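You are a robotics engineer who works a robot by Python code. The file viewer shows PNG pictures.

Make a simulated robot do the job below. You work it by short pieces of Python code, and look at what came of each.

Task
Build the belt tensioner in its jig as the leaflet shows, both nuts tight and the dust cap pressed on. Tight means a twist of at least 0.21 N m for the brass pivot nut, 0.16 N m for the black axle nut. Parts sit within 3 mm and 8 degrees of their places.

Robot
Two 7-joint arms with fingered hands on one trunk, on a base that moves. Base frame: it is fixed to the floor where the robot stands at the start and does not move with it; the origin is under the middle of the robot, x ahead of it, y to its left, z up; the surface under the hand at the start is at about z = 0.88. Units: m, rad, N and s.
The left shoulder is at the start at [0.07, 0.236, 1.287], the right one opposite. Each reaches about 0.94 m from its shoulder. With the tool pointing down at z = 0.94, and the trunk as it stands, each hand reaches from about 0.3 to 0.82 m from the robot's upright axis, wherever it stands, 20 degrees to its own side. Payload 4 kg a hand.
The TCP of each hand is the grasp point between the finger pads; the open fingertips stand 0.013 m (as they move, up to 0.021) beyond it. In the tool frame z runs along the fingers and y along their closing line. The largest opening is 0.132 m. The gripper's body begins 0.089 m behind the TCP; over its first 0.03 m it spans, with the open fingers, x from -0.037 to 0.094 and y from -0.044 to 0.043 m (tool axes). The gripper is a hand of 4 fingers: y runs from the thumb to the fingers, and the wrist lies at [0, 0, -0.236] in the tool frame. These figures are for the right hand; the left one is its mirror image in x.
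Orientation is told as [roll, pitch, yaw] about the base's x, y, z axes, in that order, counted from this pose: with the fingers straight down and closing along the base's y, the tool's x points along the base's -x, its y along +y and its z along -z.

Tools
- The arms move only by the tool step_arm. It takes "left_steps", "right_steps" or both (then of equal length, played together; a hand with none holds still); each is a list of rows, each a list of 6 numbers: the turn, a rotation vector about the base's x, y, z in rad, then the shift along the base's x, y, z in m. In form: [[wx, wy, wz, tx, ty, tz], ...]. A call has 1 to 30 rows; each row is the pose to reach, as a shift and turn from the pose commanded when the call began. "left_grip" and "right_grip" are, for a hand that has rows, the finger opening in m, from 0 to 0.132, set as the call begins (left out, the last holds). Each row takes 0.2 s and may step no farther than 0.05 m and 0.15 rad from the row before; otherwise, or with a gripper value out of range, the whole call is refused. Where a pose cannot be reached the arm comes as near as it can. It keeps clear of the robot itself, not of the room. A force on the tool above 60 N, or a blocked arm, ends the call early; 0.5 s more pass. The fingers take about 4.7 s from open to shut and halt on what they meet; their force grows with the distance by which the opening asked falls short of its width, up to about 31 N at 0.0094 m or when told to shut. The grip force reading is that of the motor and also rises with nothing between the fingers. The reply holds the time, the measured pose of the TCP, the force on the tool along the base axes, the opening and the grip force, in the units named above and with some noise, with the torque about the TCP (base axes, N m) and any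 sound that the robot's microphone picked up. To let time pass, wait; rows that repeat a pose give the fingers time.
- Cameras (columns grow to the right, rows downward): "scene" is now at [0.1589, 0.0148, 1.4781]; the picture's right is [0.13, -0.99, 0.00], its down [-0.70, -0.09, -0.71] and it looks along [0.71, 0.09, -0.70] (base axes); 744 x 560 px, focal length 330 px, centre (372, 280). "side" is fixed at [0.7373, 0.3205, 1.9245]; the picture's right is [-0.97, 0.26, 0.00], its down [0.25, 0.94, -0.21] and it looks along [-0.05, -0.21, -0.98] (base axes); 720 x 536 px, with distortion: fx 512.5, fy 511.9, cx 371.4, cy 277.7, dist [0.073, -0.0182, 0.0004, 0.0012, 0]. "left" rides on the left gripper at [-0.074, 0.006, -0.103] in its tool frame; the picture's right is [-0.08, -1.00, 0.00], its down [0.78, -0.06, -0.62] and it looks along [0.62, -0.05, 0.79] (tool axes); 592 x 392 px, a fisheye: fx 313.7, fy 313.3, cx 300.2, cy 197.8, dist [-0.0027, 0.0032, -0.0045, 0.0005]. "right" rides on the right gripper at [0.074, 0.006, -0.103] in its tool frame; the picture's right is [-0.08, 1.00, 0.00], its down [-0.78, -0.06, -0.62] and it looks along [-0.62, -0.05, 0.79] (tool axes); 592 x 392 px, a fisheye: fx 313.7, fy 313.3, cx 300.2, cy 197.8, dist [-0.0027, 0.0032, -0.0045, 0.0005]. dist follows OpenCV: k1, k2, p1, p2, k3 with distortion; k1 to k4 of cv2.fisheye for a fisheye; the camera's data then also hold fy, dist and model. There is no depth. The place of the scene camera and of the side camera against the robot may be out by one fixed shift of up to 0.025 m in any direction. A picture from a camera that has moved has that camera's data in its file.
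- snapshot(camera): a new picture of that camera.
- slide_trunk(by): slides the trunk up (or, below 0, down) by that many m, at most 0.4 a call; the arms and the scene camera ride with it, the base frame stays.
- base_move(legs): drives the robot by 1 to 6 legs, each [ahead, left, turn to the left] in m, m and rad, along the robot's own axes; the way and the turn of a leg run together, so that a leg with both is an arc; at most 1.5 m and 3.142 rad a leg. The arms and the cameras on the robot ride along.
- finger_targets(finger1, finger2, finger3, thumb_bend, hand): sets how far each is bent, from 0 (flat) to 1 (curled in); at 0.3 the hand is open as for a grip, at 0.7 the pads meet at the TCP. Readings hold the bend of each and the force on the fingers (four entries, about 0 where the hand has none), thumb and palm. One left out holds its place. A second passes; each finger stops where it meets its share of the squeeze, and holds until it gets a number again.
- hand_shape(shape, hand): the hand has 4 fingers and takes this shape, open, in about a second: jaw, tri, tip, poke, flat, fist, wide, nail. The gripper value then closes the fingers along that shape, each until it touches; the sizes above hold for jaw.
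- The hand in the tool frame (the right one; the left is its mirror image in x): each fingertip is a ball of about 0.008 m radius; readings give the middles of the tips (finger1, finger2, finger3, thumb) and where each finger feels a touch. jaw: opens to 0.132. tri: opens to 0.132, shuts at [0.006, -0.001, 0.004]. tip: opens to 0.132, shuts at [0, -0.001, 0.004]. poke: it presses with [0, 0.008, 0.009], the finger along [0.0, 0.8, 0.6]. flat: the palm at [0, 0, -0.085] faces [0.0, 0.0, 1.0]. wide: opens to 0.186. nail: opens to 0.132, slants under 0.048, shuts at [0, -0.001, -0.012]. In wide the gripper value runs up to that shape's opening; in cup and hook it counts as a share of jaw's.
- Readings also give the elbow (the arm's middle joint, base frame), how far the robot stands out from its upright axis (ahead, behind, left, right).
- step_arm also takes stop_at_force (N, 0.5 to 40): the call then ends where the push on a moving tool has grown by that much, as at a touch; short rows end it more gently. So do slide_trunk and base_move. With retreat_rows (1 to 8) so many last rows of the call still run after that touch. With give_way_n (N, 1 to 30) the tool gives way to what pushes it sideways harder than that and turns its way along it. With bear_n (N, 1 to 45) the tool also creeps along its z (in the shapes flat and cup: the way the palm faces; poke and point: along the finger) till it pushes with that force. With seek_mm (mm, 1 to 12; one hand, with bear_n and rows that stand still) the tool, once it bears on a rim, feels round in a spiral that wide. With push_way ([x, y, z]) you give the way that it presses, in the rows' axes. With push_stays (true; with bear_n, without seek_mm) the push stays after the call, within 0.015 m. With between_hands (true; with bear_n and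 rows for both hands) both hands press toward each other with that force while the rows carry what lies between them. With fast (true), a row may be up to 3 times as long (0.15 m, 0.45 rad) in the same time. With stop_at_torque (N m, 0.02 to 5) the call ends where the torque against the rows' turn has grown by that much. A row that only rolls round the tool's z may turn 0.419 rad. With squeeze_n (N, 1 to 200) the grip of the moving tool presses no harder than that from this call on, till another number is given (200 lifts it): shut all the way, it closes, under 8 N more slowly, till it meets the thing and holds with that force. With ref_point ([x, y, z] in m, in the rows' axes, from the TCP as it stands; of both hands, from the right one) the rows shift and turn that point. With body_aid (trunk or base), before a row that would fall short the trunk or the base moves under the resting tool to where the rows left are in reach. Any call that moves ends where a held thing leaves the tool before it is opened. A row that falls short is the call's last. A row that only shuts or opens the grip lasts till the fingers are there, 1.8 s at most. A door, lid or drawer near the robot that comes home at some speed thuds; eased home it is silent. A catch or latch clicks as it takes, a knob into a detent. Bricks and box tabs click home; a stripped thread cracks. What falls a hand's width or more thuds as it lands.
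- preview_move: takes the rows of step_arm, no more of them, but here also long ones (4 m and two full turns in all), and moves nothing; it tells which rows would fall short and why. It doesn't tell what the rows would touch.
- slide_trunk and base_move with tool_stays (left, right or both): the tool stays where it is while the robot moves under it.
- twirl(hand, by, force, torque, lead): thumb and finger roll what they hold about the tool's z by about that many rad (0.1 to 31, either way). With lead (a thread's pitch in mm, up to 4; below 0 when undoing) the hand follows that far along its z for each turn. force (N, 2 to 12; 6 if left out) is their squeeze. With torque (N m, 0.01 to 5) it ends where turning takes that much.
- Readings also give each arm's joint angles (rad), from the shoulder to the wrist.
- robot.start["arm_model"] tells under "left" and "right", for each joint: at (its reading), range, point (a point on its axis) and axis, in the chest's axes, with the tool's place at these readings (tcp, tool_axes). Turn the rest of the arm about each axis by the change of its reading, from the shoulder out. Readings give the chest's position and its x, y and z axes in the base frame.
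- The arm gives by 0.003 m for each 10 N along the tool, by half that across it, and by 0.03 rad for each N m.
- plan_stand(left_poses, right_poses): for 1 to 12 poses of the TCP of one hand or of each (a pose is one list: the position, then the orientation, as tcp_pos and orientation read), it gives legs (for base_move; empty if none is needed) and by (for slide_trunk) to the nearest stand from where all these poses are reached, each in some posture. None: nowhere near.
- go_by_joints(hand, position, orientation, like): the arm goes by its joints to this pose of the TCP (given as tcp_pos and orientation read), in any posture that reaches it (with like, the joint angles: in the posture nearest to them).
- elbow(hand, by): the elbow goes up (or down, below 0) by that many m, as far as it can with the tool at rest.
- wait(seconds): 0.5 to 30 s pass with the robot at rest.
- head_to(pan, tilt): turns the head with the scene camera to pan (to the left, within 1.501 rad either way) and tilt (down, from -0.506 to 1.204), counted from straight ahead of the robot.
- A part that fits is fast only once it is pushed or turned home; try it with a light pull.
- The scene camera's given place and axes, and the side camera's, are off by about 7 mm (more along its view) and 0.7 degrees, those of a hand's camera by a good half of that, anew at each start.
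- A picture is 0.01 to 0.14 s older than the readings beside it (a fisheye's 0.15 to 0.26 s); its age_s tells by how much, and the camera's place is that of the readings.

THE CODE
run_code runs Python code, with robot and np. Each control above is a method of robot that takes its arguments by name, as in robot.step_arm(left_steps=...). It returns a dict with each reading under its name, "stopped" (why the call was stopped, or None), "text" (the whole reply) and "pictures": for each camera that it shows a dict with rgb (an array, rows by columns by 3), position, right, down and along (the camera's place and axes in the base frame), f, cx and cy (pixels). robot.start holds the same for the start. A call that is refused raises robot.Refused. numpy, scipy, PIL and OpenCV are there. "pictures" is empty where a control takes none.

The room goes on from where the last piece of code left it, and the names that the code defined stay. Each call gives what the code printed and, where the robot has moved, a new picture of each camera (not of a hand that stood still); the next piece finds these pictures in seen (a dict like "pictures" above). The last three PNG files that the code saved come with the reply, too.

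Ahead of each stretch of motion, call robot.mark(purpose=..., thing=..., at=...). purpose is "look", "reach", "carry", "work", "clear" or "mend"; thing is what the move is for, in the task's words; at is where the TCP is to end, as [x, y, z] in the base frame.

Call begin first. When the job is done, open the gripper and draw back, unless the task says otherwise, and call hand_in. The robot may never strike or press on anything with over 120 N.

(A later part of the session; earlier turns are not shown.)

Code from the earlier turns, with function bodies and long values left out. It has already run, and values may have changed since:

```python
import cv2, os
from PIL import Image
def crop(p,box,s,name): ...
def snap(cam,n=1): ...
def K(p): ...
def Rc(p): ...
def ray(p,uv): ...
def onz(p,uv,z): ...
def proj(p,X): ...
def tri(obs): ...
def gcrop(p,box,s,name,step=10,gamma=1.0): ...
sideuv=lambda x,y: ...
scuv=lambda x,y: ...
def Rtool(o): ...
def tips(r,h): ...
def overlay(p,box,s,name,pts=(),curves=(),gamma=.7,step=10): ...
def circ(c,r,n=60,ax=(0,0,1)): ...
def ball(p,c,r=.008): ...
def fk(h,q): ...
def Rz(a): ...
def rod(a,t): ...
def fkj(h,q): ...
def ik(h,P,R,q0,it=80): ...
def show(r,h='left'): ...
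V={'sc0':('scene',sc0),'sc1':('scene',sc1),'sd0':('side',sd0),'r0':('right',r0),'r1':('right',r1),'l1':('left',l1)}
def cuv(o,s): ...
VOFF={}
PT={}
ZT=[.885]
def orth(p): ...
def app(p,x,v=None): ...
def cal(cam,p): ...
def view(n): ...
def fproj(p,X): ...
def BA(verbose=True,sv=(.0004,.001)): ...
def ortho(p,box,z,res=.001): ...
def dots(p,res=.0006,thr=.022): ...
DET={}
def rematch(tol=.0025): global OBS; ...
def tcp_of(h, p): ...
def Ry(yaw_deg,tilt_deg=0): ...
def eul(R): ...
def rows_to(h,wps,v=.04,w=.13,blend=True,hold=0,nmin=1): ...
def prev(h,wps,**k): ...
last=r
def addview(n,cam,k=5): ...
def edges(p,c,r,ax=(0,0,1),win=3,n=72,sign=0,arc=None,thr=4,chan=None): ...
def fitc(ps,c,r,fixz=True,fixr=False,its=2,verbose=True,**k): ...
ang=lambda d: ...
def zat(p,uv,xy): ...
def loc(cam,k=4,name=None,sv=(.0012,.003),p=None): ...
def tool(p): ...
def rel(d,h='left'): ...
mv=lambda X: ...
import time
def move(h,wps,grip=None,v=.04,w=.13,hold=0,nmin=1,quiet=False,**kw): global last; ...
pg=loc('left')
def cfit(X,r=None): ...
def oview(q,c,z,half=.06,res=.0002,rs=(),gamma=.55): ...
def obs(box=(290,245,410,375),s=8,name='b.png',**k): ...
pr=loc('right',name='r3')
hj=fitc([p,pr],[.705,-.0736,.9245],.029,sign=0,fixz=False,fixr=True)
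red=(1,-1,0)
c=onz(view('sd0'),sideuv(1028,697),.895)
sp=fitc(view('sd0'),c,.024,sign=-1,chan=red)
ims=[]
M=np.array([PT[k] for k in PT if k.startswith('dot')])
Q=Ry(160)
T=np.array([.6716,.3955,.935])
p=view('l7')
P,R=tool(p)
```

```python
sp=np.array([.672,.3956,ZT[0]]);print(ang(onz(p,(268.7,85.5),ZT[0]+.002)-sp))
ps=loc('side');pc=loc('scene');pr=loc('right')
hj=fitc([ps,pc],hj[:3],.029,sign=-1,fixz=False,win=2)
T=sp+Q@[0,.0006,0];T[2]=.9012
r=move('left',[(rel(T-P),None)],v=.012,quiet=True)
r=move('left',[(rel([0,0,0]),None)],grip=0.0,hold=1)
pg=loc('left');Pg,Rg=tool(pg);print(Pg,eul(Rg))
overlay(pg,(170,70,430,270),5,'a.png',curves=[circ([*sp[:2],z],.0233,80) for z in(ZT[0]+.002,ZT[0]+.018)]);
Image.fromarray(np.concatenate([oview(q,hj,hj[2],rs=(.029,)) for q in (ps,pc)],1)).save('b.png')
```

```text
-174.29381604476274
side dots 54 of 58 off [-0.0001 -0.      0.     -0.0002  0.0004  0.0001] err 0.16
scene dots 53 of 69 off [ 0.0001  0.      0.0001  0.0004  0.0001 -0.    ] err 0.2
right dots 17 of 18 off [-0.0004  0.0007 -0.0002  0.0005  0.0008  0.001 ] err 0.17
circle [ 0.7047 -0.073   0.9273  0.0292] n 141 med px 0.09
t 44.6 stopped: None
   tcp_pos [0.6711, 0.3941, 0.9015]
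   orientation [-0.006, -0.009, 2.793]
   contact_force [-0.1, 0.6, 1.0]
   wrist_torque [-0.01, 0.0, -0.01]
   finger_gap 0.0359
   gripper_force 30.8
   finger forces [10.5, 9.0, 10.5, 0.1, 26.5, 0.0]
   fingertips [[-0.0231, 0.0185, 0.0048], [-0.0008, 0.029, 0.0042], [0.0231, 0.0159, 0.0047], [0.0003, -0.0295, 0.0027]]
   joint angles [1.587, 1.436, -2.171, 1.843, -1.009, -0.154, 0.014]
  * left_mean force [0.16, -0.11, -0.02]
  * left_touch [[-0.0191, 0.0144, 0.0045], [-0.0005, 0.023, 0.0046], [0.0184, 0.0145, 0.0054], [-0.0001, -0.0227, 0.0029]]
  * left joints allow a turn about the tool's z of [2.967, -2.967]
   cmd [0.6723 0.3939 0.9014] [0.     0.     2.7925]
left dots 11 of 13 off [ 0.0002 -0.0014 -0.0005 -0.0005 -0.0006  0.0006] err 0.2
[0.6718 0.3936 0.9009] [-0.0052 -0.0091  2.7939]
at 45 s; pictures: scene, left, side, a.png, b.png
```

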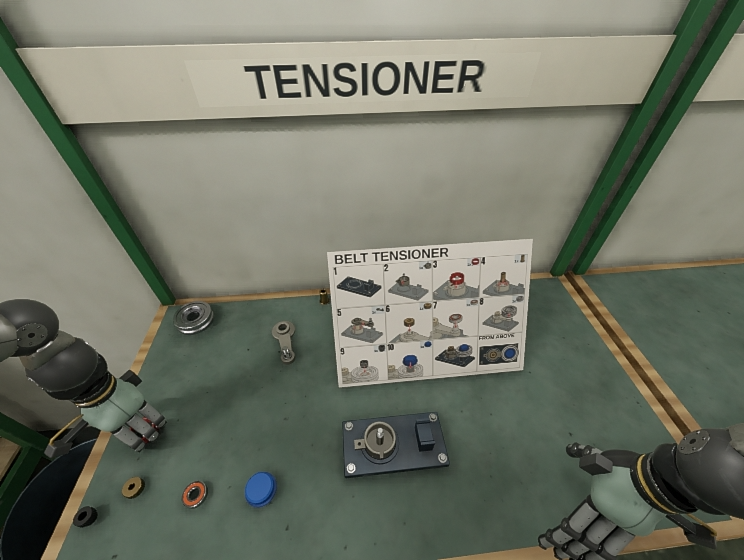

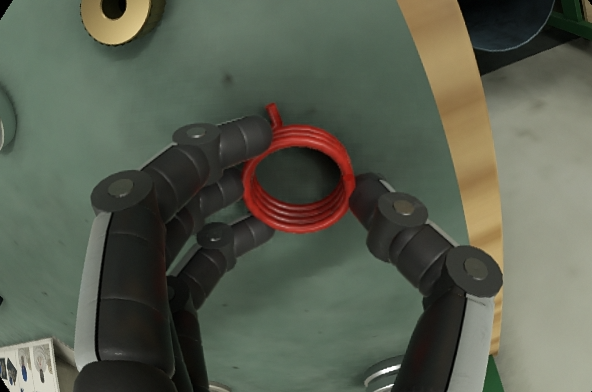

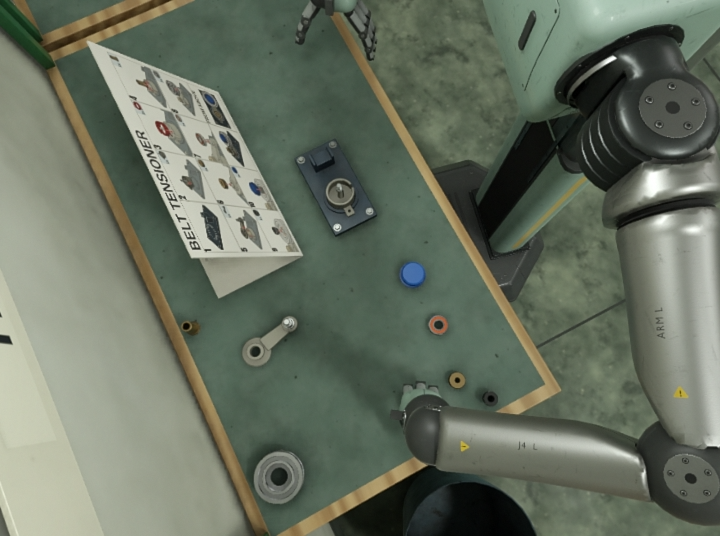

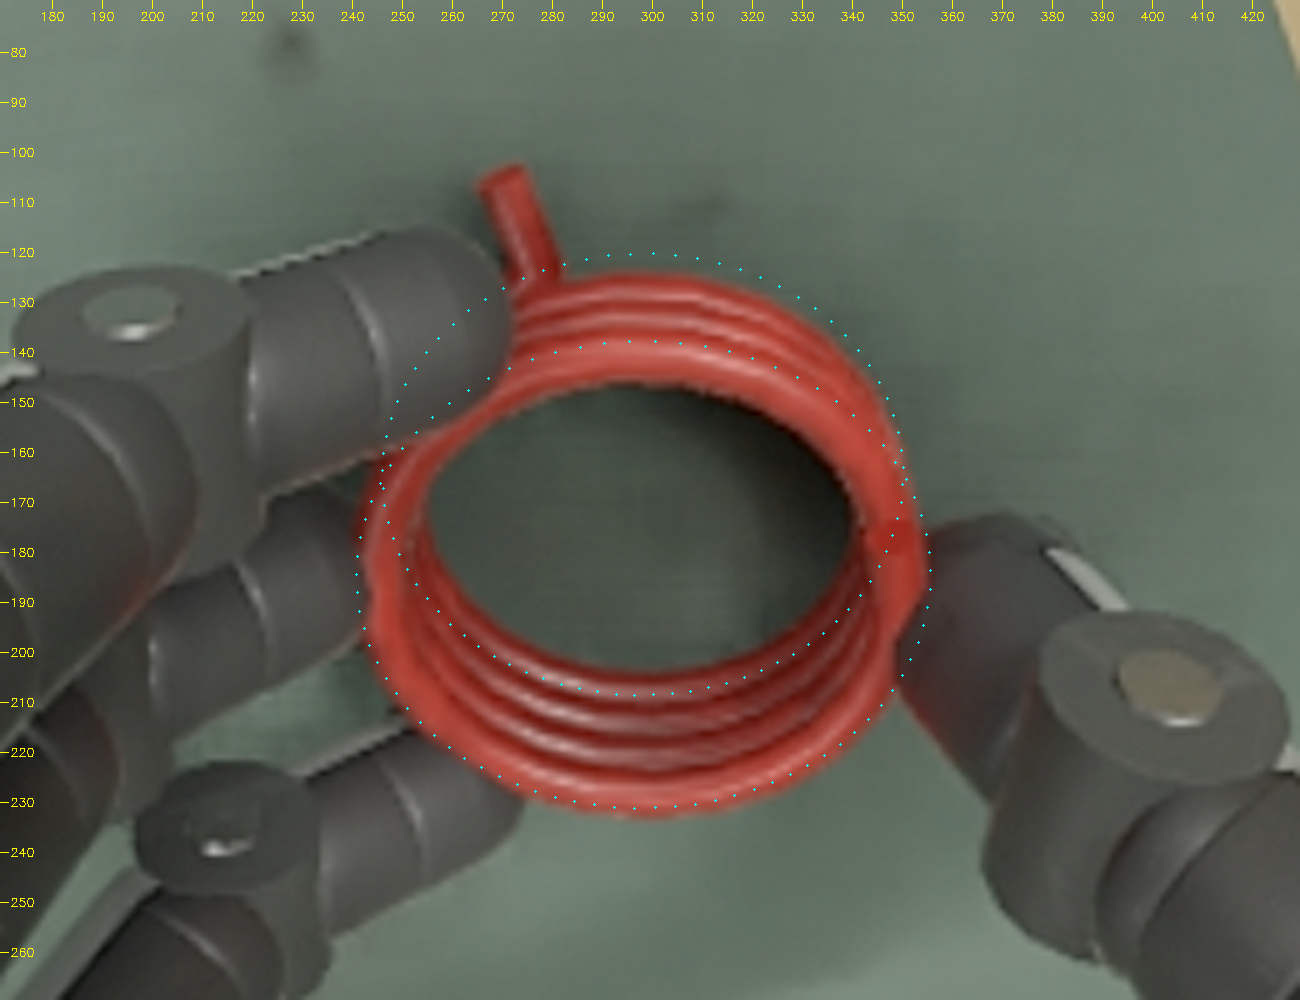

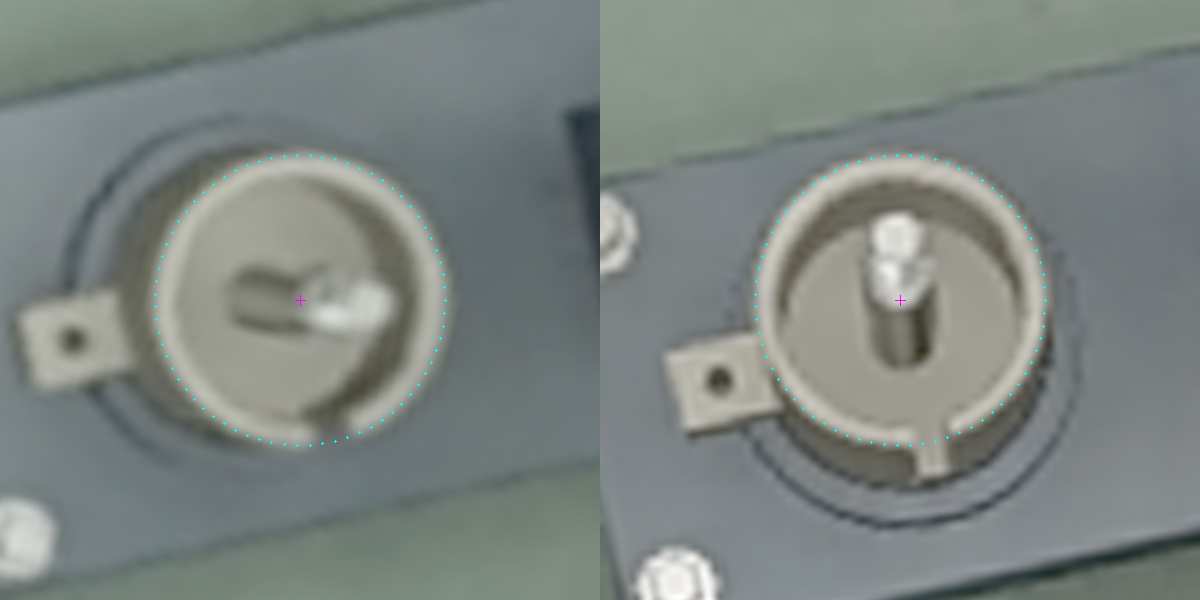

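```python
f=cuv((170,70),5)
spG=sp+[.0003,0,0];legG=onz(pg,f(502,177),ZT[0]+.002);la=ang(legG-spG)%360;print(la)
HJ=np.array([.7049,-.0733,.9257])
dR=Rz(np.radians(193-la));Q=dR@Ry(160);T=HJ-dR@(spG-Pg);T[2]=.952
robot.mark(purpose='carry',thing='red spring of the tensioner',at=[T[0],T[1],.938])
t0=np.array(last['left_fingertips'])
r=move('left',[(rel([0,0,.012]),None)],nmin=3,quiet=True)
assert not r['stopped'] and np.abs(np.array(r['left_fingertips'])-t0).max()<.0015,show(r)
r=move('left',[(rel([.004,-.03,.02]),None),([T[0]-.003,T[1]+.07,.988],Q),([T[0],T[1]+.003,.988],Q),([T[0],T[1],.98],Q),(T,Q)],v=.028,hold=1)
p=loc('left');pr=loc('right');P,R=tool(p);print(P,eul(R),mv(spG))
x=fitc(p,HJ,.029,sign=-1,win=4,arc=[(-10,95)],fixr=True)
overlay(p,(190,60,410,290),5,'a.png',curves=[circ(HJ,.029,100),mv(circ(spG+[0,0,.018],.0233))],pts=[HJ+[0,0,.033],mv(legG),[*mv(legG)[:2],HJ[2]]]);obs(curves=[mv(circ(spG+[0,0,.002],.0233))])
```

```text
184.3280240047805
t 50.6 stopped: None
   tcp_pos [0.705, -0.0734, 0.9531]
   orientation [0.0, -0.007, 2.95]
   contact_force [-0.5, -0.1, -0.6]
   wrist_torque [0.01, 0.0, 0.0]
   finger_gap 0.0352
   gripper_force 31.7
   finger forces [11.0, 9.5, 11.3, 0.1, 27.9, 0.0]
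   fingertips [[-0.0231, 0.0185, 0.0048], [-0.0008, 0.029, 0.0042], [0.0231, 0.0159, 0.0047], [0.0003, -0.0295, 0.0027]]
   joint angles [1.55, 0.234, -1.951, 1.929, -1.215, -0.148, 1.478]
  * left_touch [[-0.019, 0.0148, 0.0051], [0.0004, 0.0225, 0.0047], [0.0186, 0.0129, 0.0047], [0.0005, -0.0223, 0.0027]]
  * left joints allow a turn about the tool's z of [4.712, -1.571]
   cmd [ 0.7047 -0.0753  0.952 ] [0.     0.     2.9439]
left dots 15 of 16 off [ 0.0002 -0.0037 -0.0014  0.0014  0.0004  0.0009] err 0.32
right dots 15 of 15 off [-0.     -0.0002 -0.0003  0.0009 -0.0009  0.0014] err 0.17
[ 0.7048 -0.0772  0.9524] [ 0.0001 -0.0055  2.9487] [ 0.705  -0.0753  0.935 ]
circle [ 0.7052 -0.0726  0.9257  0.029 ] n 10 med px 0.18
at 51 s; pictures: scene, left, side, a.png, b.png
```

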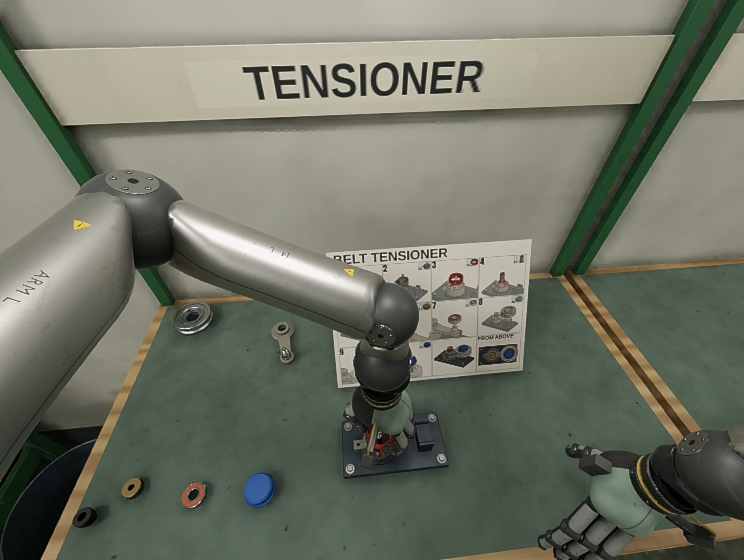

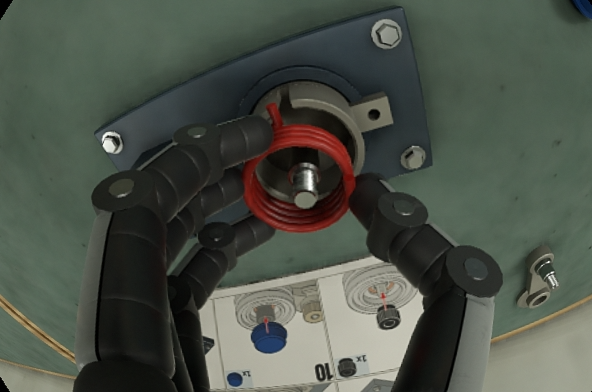

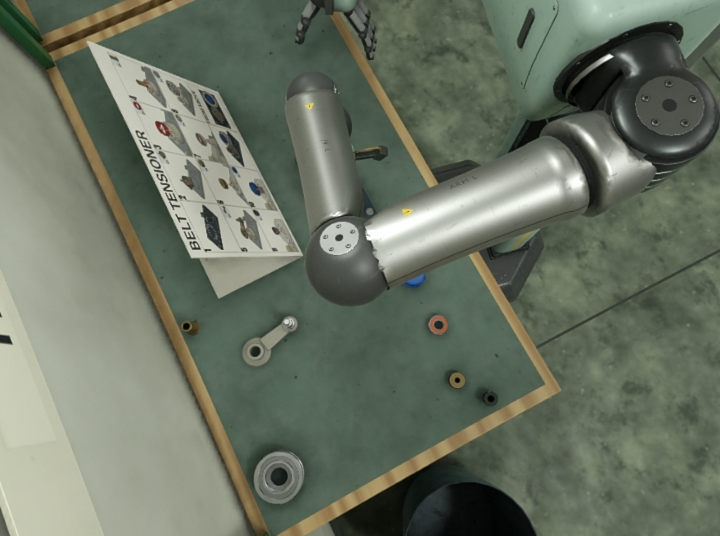

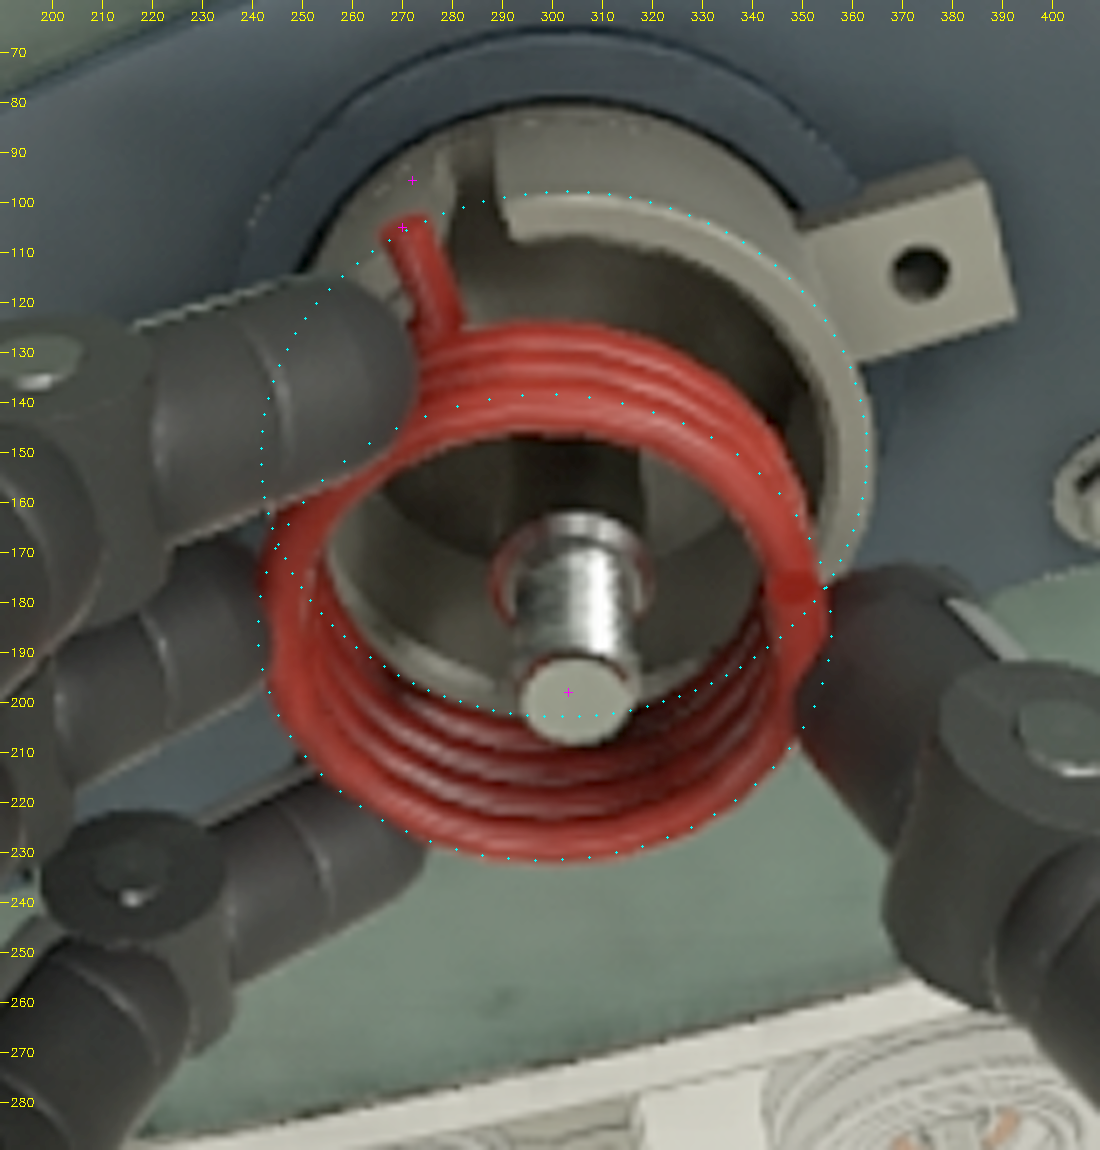

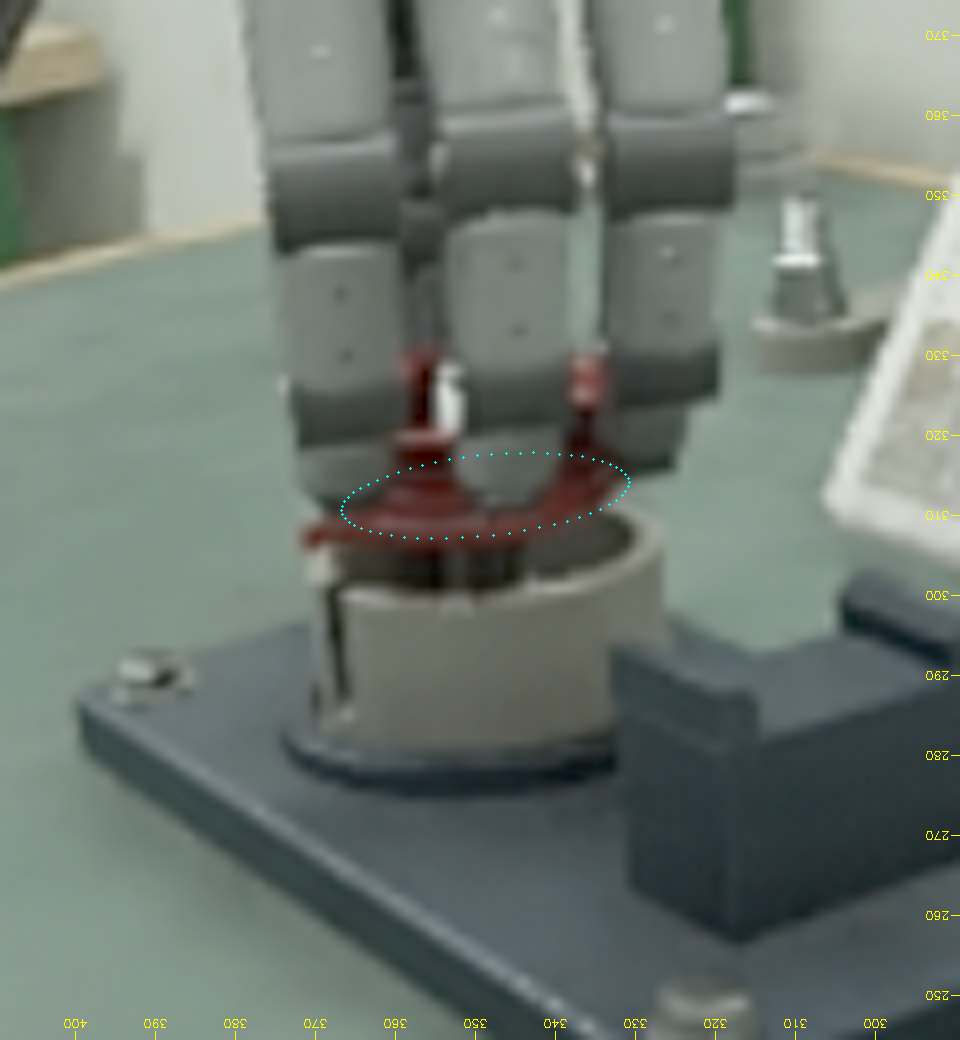

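```python
f=cuv((190,60),5)
HJ=np.array([.7052,-.0728,.9257])
e=onz(p,[f(503,197),f(513,240)],HJ[2]);print([ang(a-x[:3])%360 for a in e],np.linalg.norm((e-x[:3])[:,:2],axis=1),'lug',ang(onz(p,f(920,273),HJ[2]-.022)-x[:3]),'leg',ang(mv(legG)-mv(spG))%360)
d=x[:3]-mv(spG);d[2]=-.007
r=move('left',[(rel(d),None)],nmin=3,hold=1,quiet=True)
p=loc('left');P,R=tool(p);print(P,r['left_tcp_pos'],r['left_contact_force'],mv(spG))
x=fitc(p,HJ,.029,sign=-1,win=4,arc=[(-95,10)],fixr=True)
overlay(p,(190,60,410,290),5,'a.png',curves=[circ(HJ,.029,100),mv(circ(spG+[0,0,.018],.0233))],pts=[HJ+[0,0,.033],mv(legG),[*mv(legG)[:2],HJ[2]]]);
```

```text
[np.float64(184.99252081845023), np.float64(185.08122630647213)] [0.0294 0.0252] lug 102.6673805542626 leg 193.17754244104913
left dots 17 of 19 off [ 0.0005 -0.0018  0.0004  0.0004  0.0015  0.0019] err 0.2
[ 0.7048 -0.0731  0.9455] [0.7053, -0.0709, 0.9444] [0.3, 0.1, -0.5] [ 0.705  -0.0712  0.9281]
circle [ 0.7053 -0.0725  0.9257  0.029 ] n 21 med px 0.11
at 52 s; pictures: scene, left, side, a.png
```

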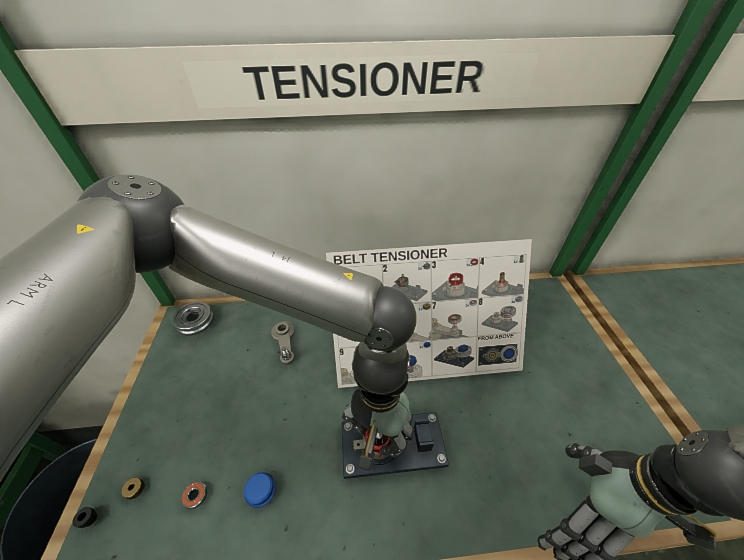

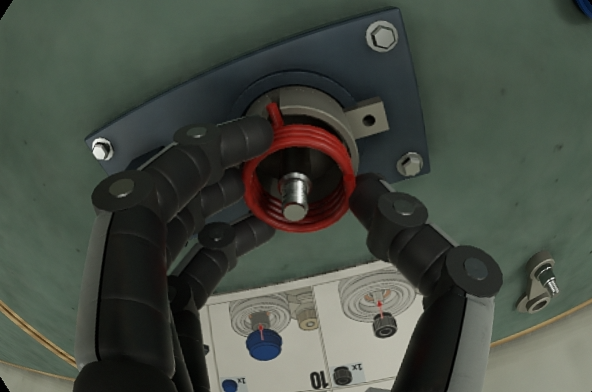

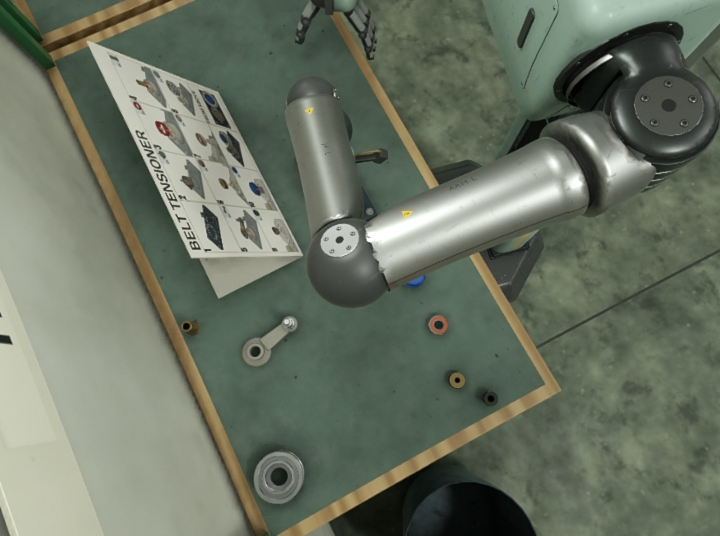

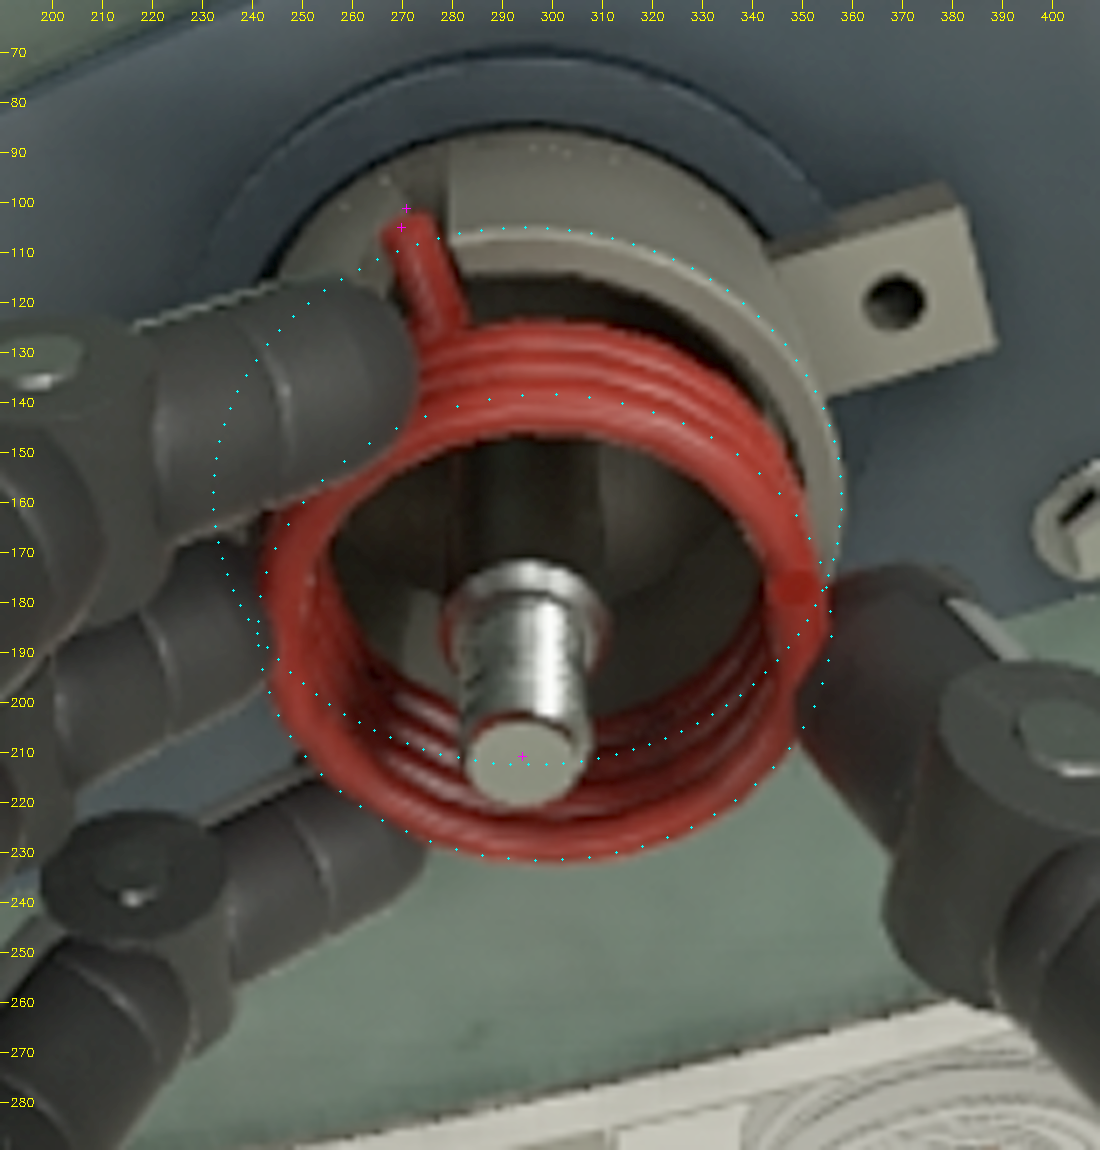

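```python
r=move('left',[(rel([.0002,-.001,-.001]),None),(rel([.0002,-.001,-.010]),None)],v=.002,stop_at_force=3)
p=loc('left');pr=loc('right');P,R=tool(p);print(P,mv(spG))
overlay(p,(190,60,410,290),5,'a.png',curves=[circ(HJ,.029,100),mv(circ(spG+[0,0,.018],.0233))],pts=[HJ+[0,0,.033],mv(legG)]);obs()
```

```text
t 53.6 stopped: stopped in row 7 (left hand): the force on the tool changed by as much as was asked; the commanded pose now lies on the row's line, as far along as the tool got
   tcp_pos [0.706, -0.0723, 0.9374]
   orientation [0.0, -0.007, 2.95]
   contact_force [-0.2, 0.3, -0.1]
   wrist_torque [0.02, -0.02, -0.03]
   finger_gap 0.035
   gripper_force 30.8
   finger forces [11.0, 10.5, 12.0, 0.1, 28.9, 0.0]
   fingertips [[-0.0231, 0.0185, 0.0048], [-0.0003, 0.0282, 0.005], [0.0231, 0.0159, 0.0047], [0.0, -0.0306, 0.0022]]
   joint angles [1.524, 0.232, -1.967, 1.902, -1.197, -0.171, 1.454]
  * left_touch [[-0.0194, 0.0147, 0.0042], [-0.0001, 0.0235, 0.0056], [0.0191, 0.0135, 0.0058], [-0.0002, -0.0233, 0.0037]]
  * left joints allow a turn about the tool's z of [4.712, -1.571]
   cmd [ 0.706  -0.0723  0.9374] [ 0.    -0.007  2.95 ]
left dots 17 of 17 off [ 0.0003 -0.0025 -0.0009  0.0016  0.0008  0.0021] err 0.27
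right dots 17 of 17 off [ 0.0001 -0.     -0.0003  0.0013 -0.0008  0.0009] err 0.24
[ 0.7058 -0.0745  0.9383] [ 0.706  -0.0726  0.921 ]
at 54 s; pictures: scene, left, side, a.png, b.png
```

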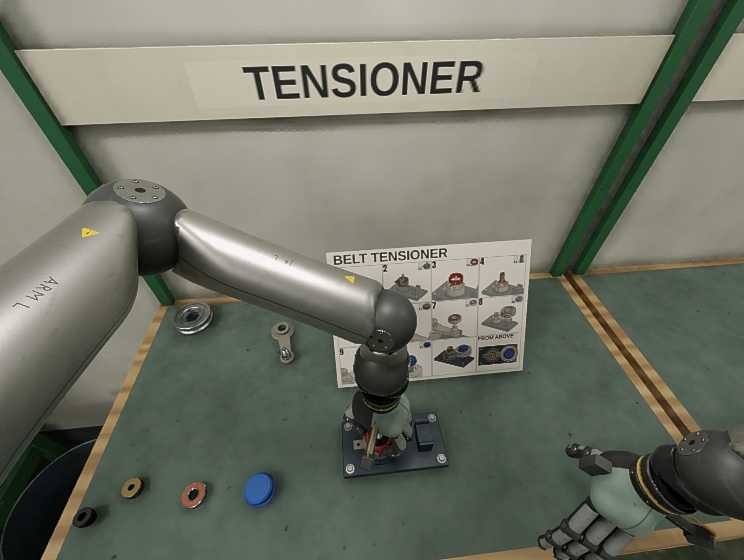

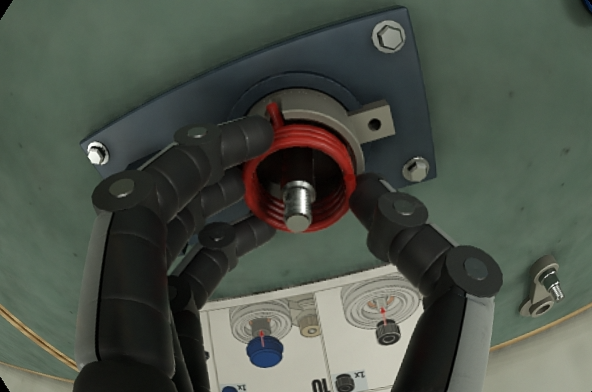

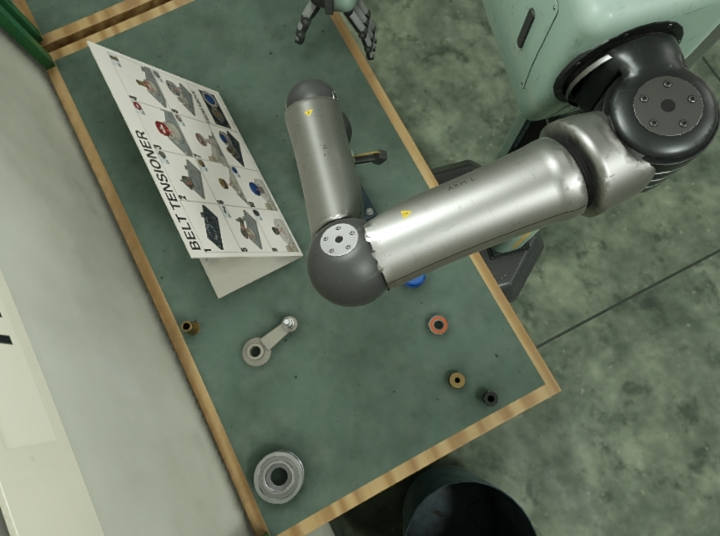

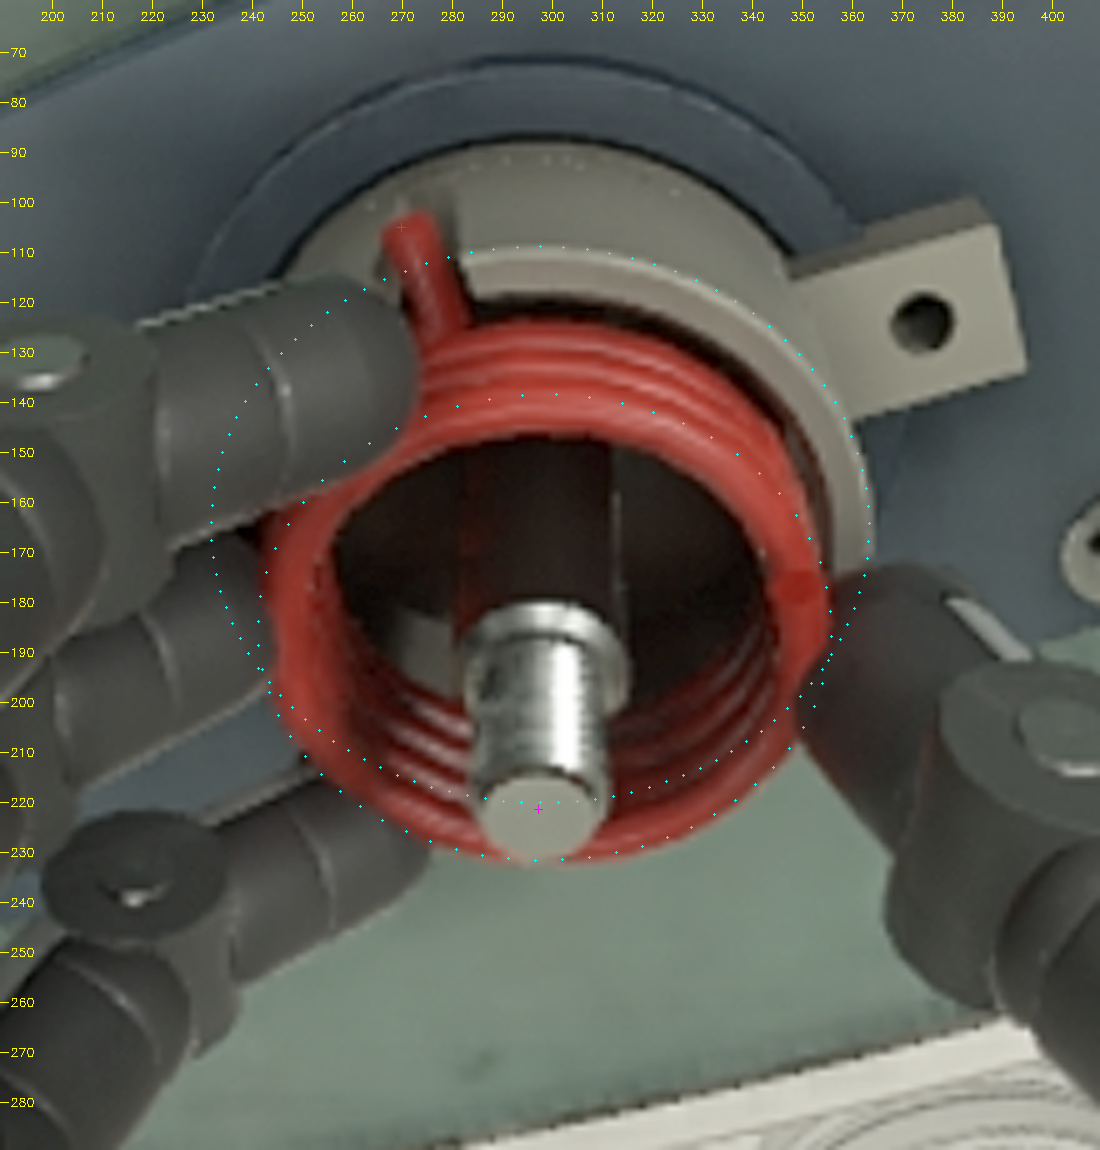

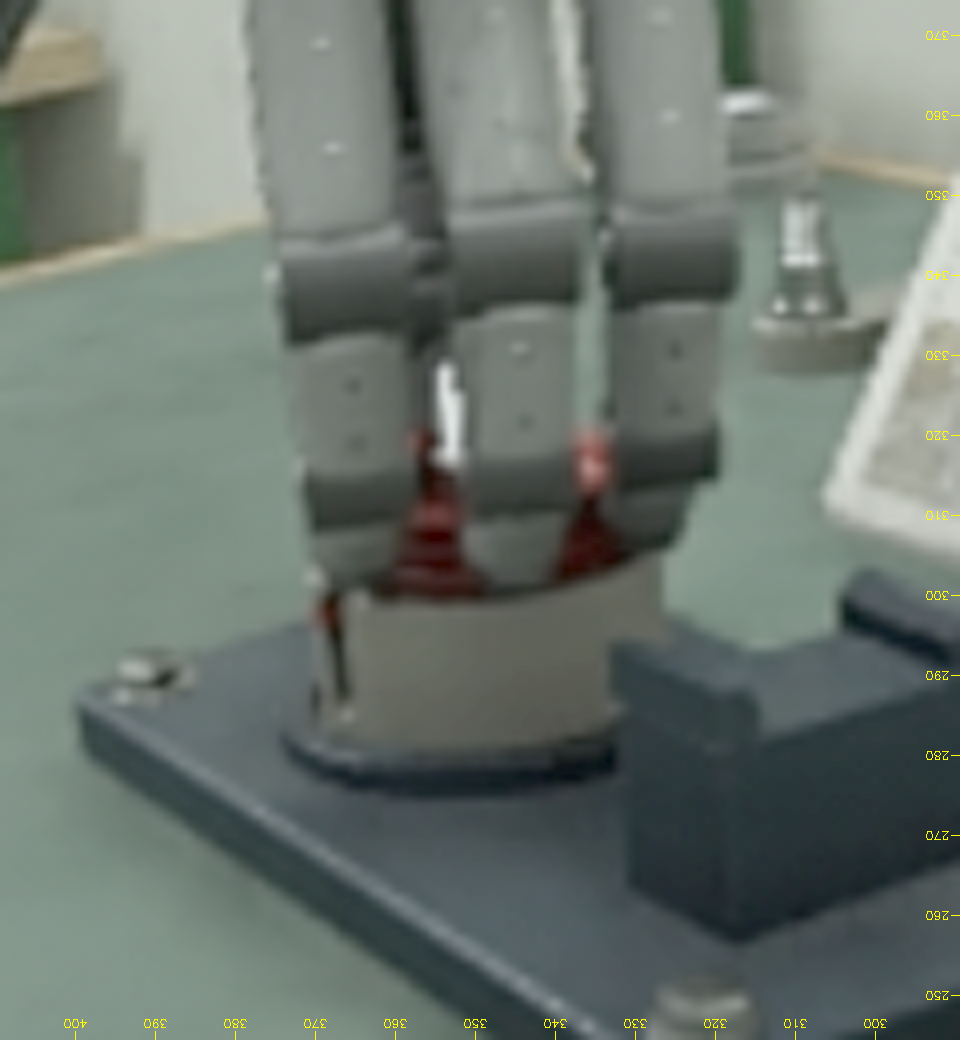

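```python
robot.mark(purpose='clear',thing='red spring of the tensioner',at=[.706,-.06,.985])
r=move('left',[(rel([0,0,.0007]),None)],grip=.056,hold=4)
p=loc('left');pr=loc('right');P,R=tool(p)
overlay(p,(190,60,410,290),5,'a.png',curves=[circ(HJ+[0,0,-.029+.0043+.018],.0233)]);obs()
```

```text
t 55.8 stopped: None
   tcp_pos [0.7056, -0.0722, 0.9379]
   orientation [0.0, -0.007, 2.95]
   contact_force [0.4, 0.6, 0.4]
   wrist_torque [-0.03, 0.0, -0.01]
   finger_gap 0.0568
   gripper_force 0.1
   finger forces [0.1, 0.1, 0.0, 0.0, 0.1, 0.0]
   fingertips [[-0.023, 0.0369, 0.0045], [-0.0005, 0.036, 0.0045], [0.023, 0.0355, 0.0049], [-0.0007, -0.0375, 0.0029]]
   joint angles [1.524, 0.232, -1.967, 1.904, -1.199, -0.169, 1.456]
  * left_mean force [0.09, 0.27, -0.22]
  * left joints allow a turn about the tool's z of [4.712, -1.571]
   cmd [ 0.706  -0.0723  0.9381] [ 0.    -0.007  2.95 ]
left dots 15 of 17 off [ 0.0002 -0.0025 -0.0008  0.0016  0.0008  0.0026] err 0.31
right dots 15 of 16 off [ 0.0001 -0.0001 -0.0003  0.0009 -0.0006  0.0012] err 0.2
at 56 s; pictures: scene, left, side, a.png, b.png
```

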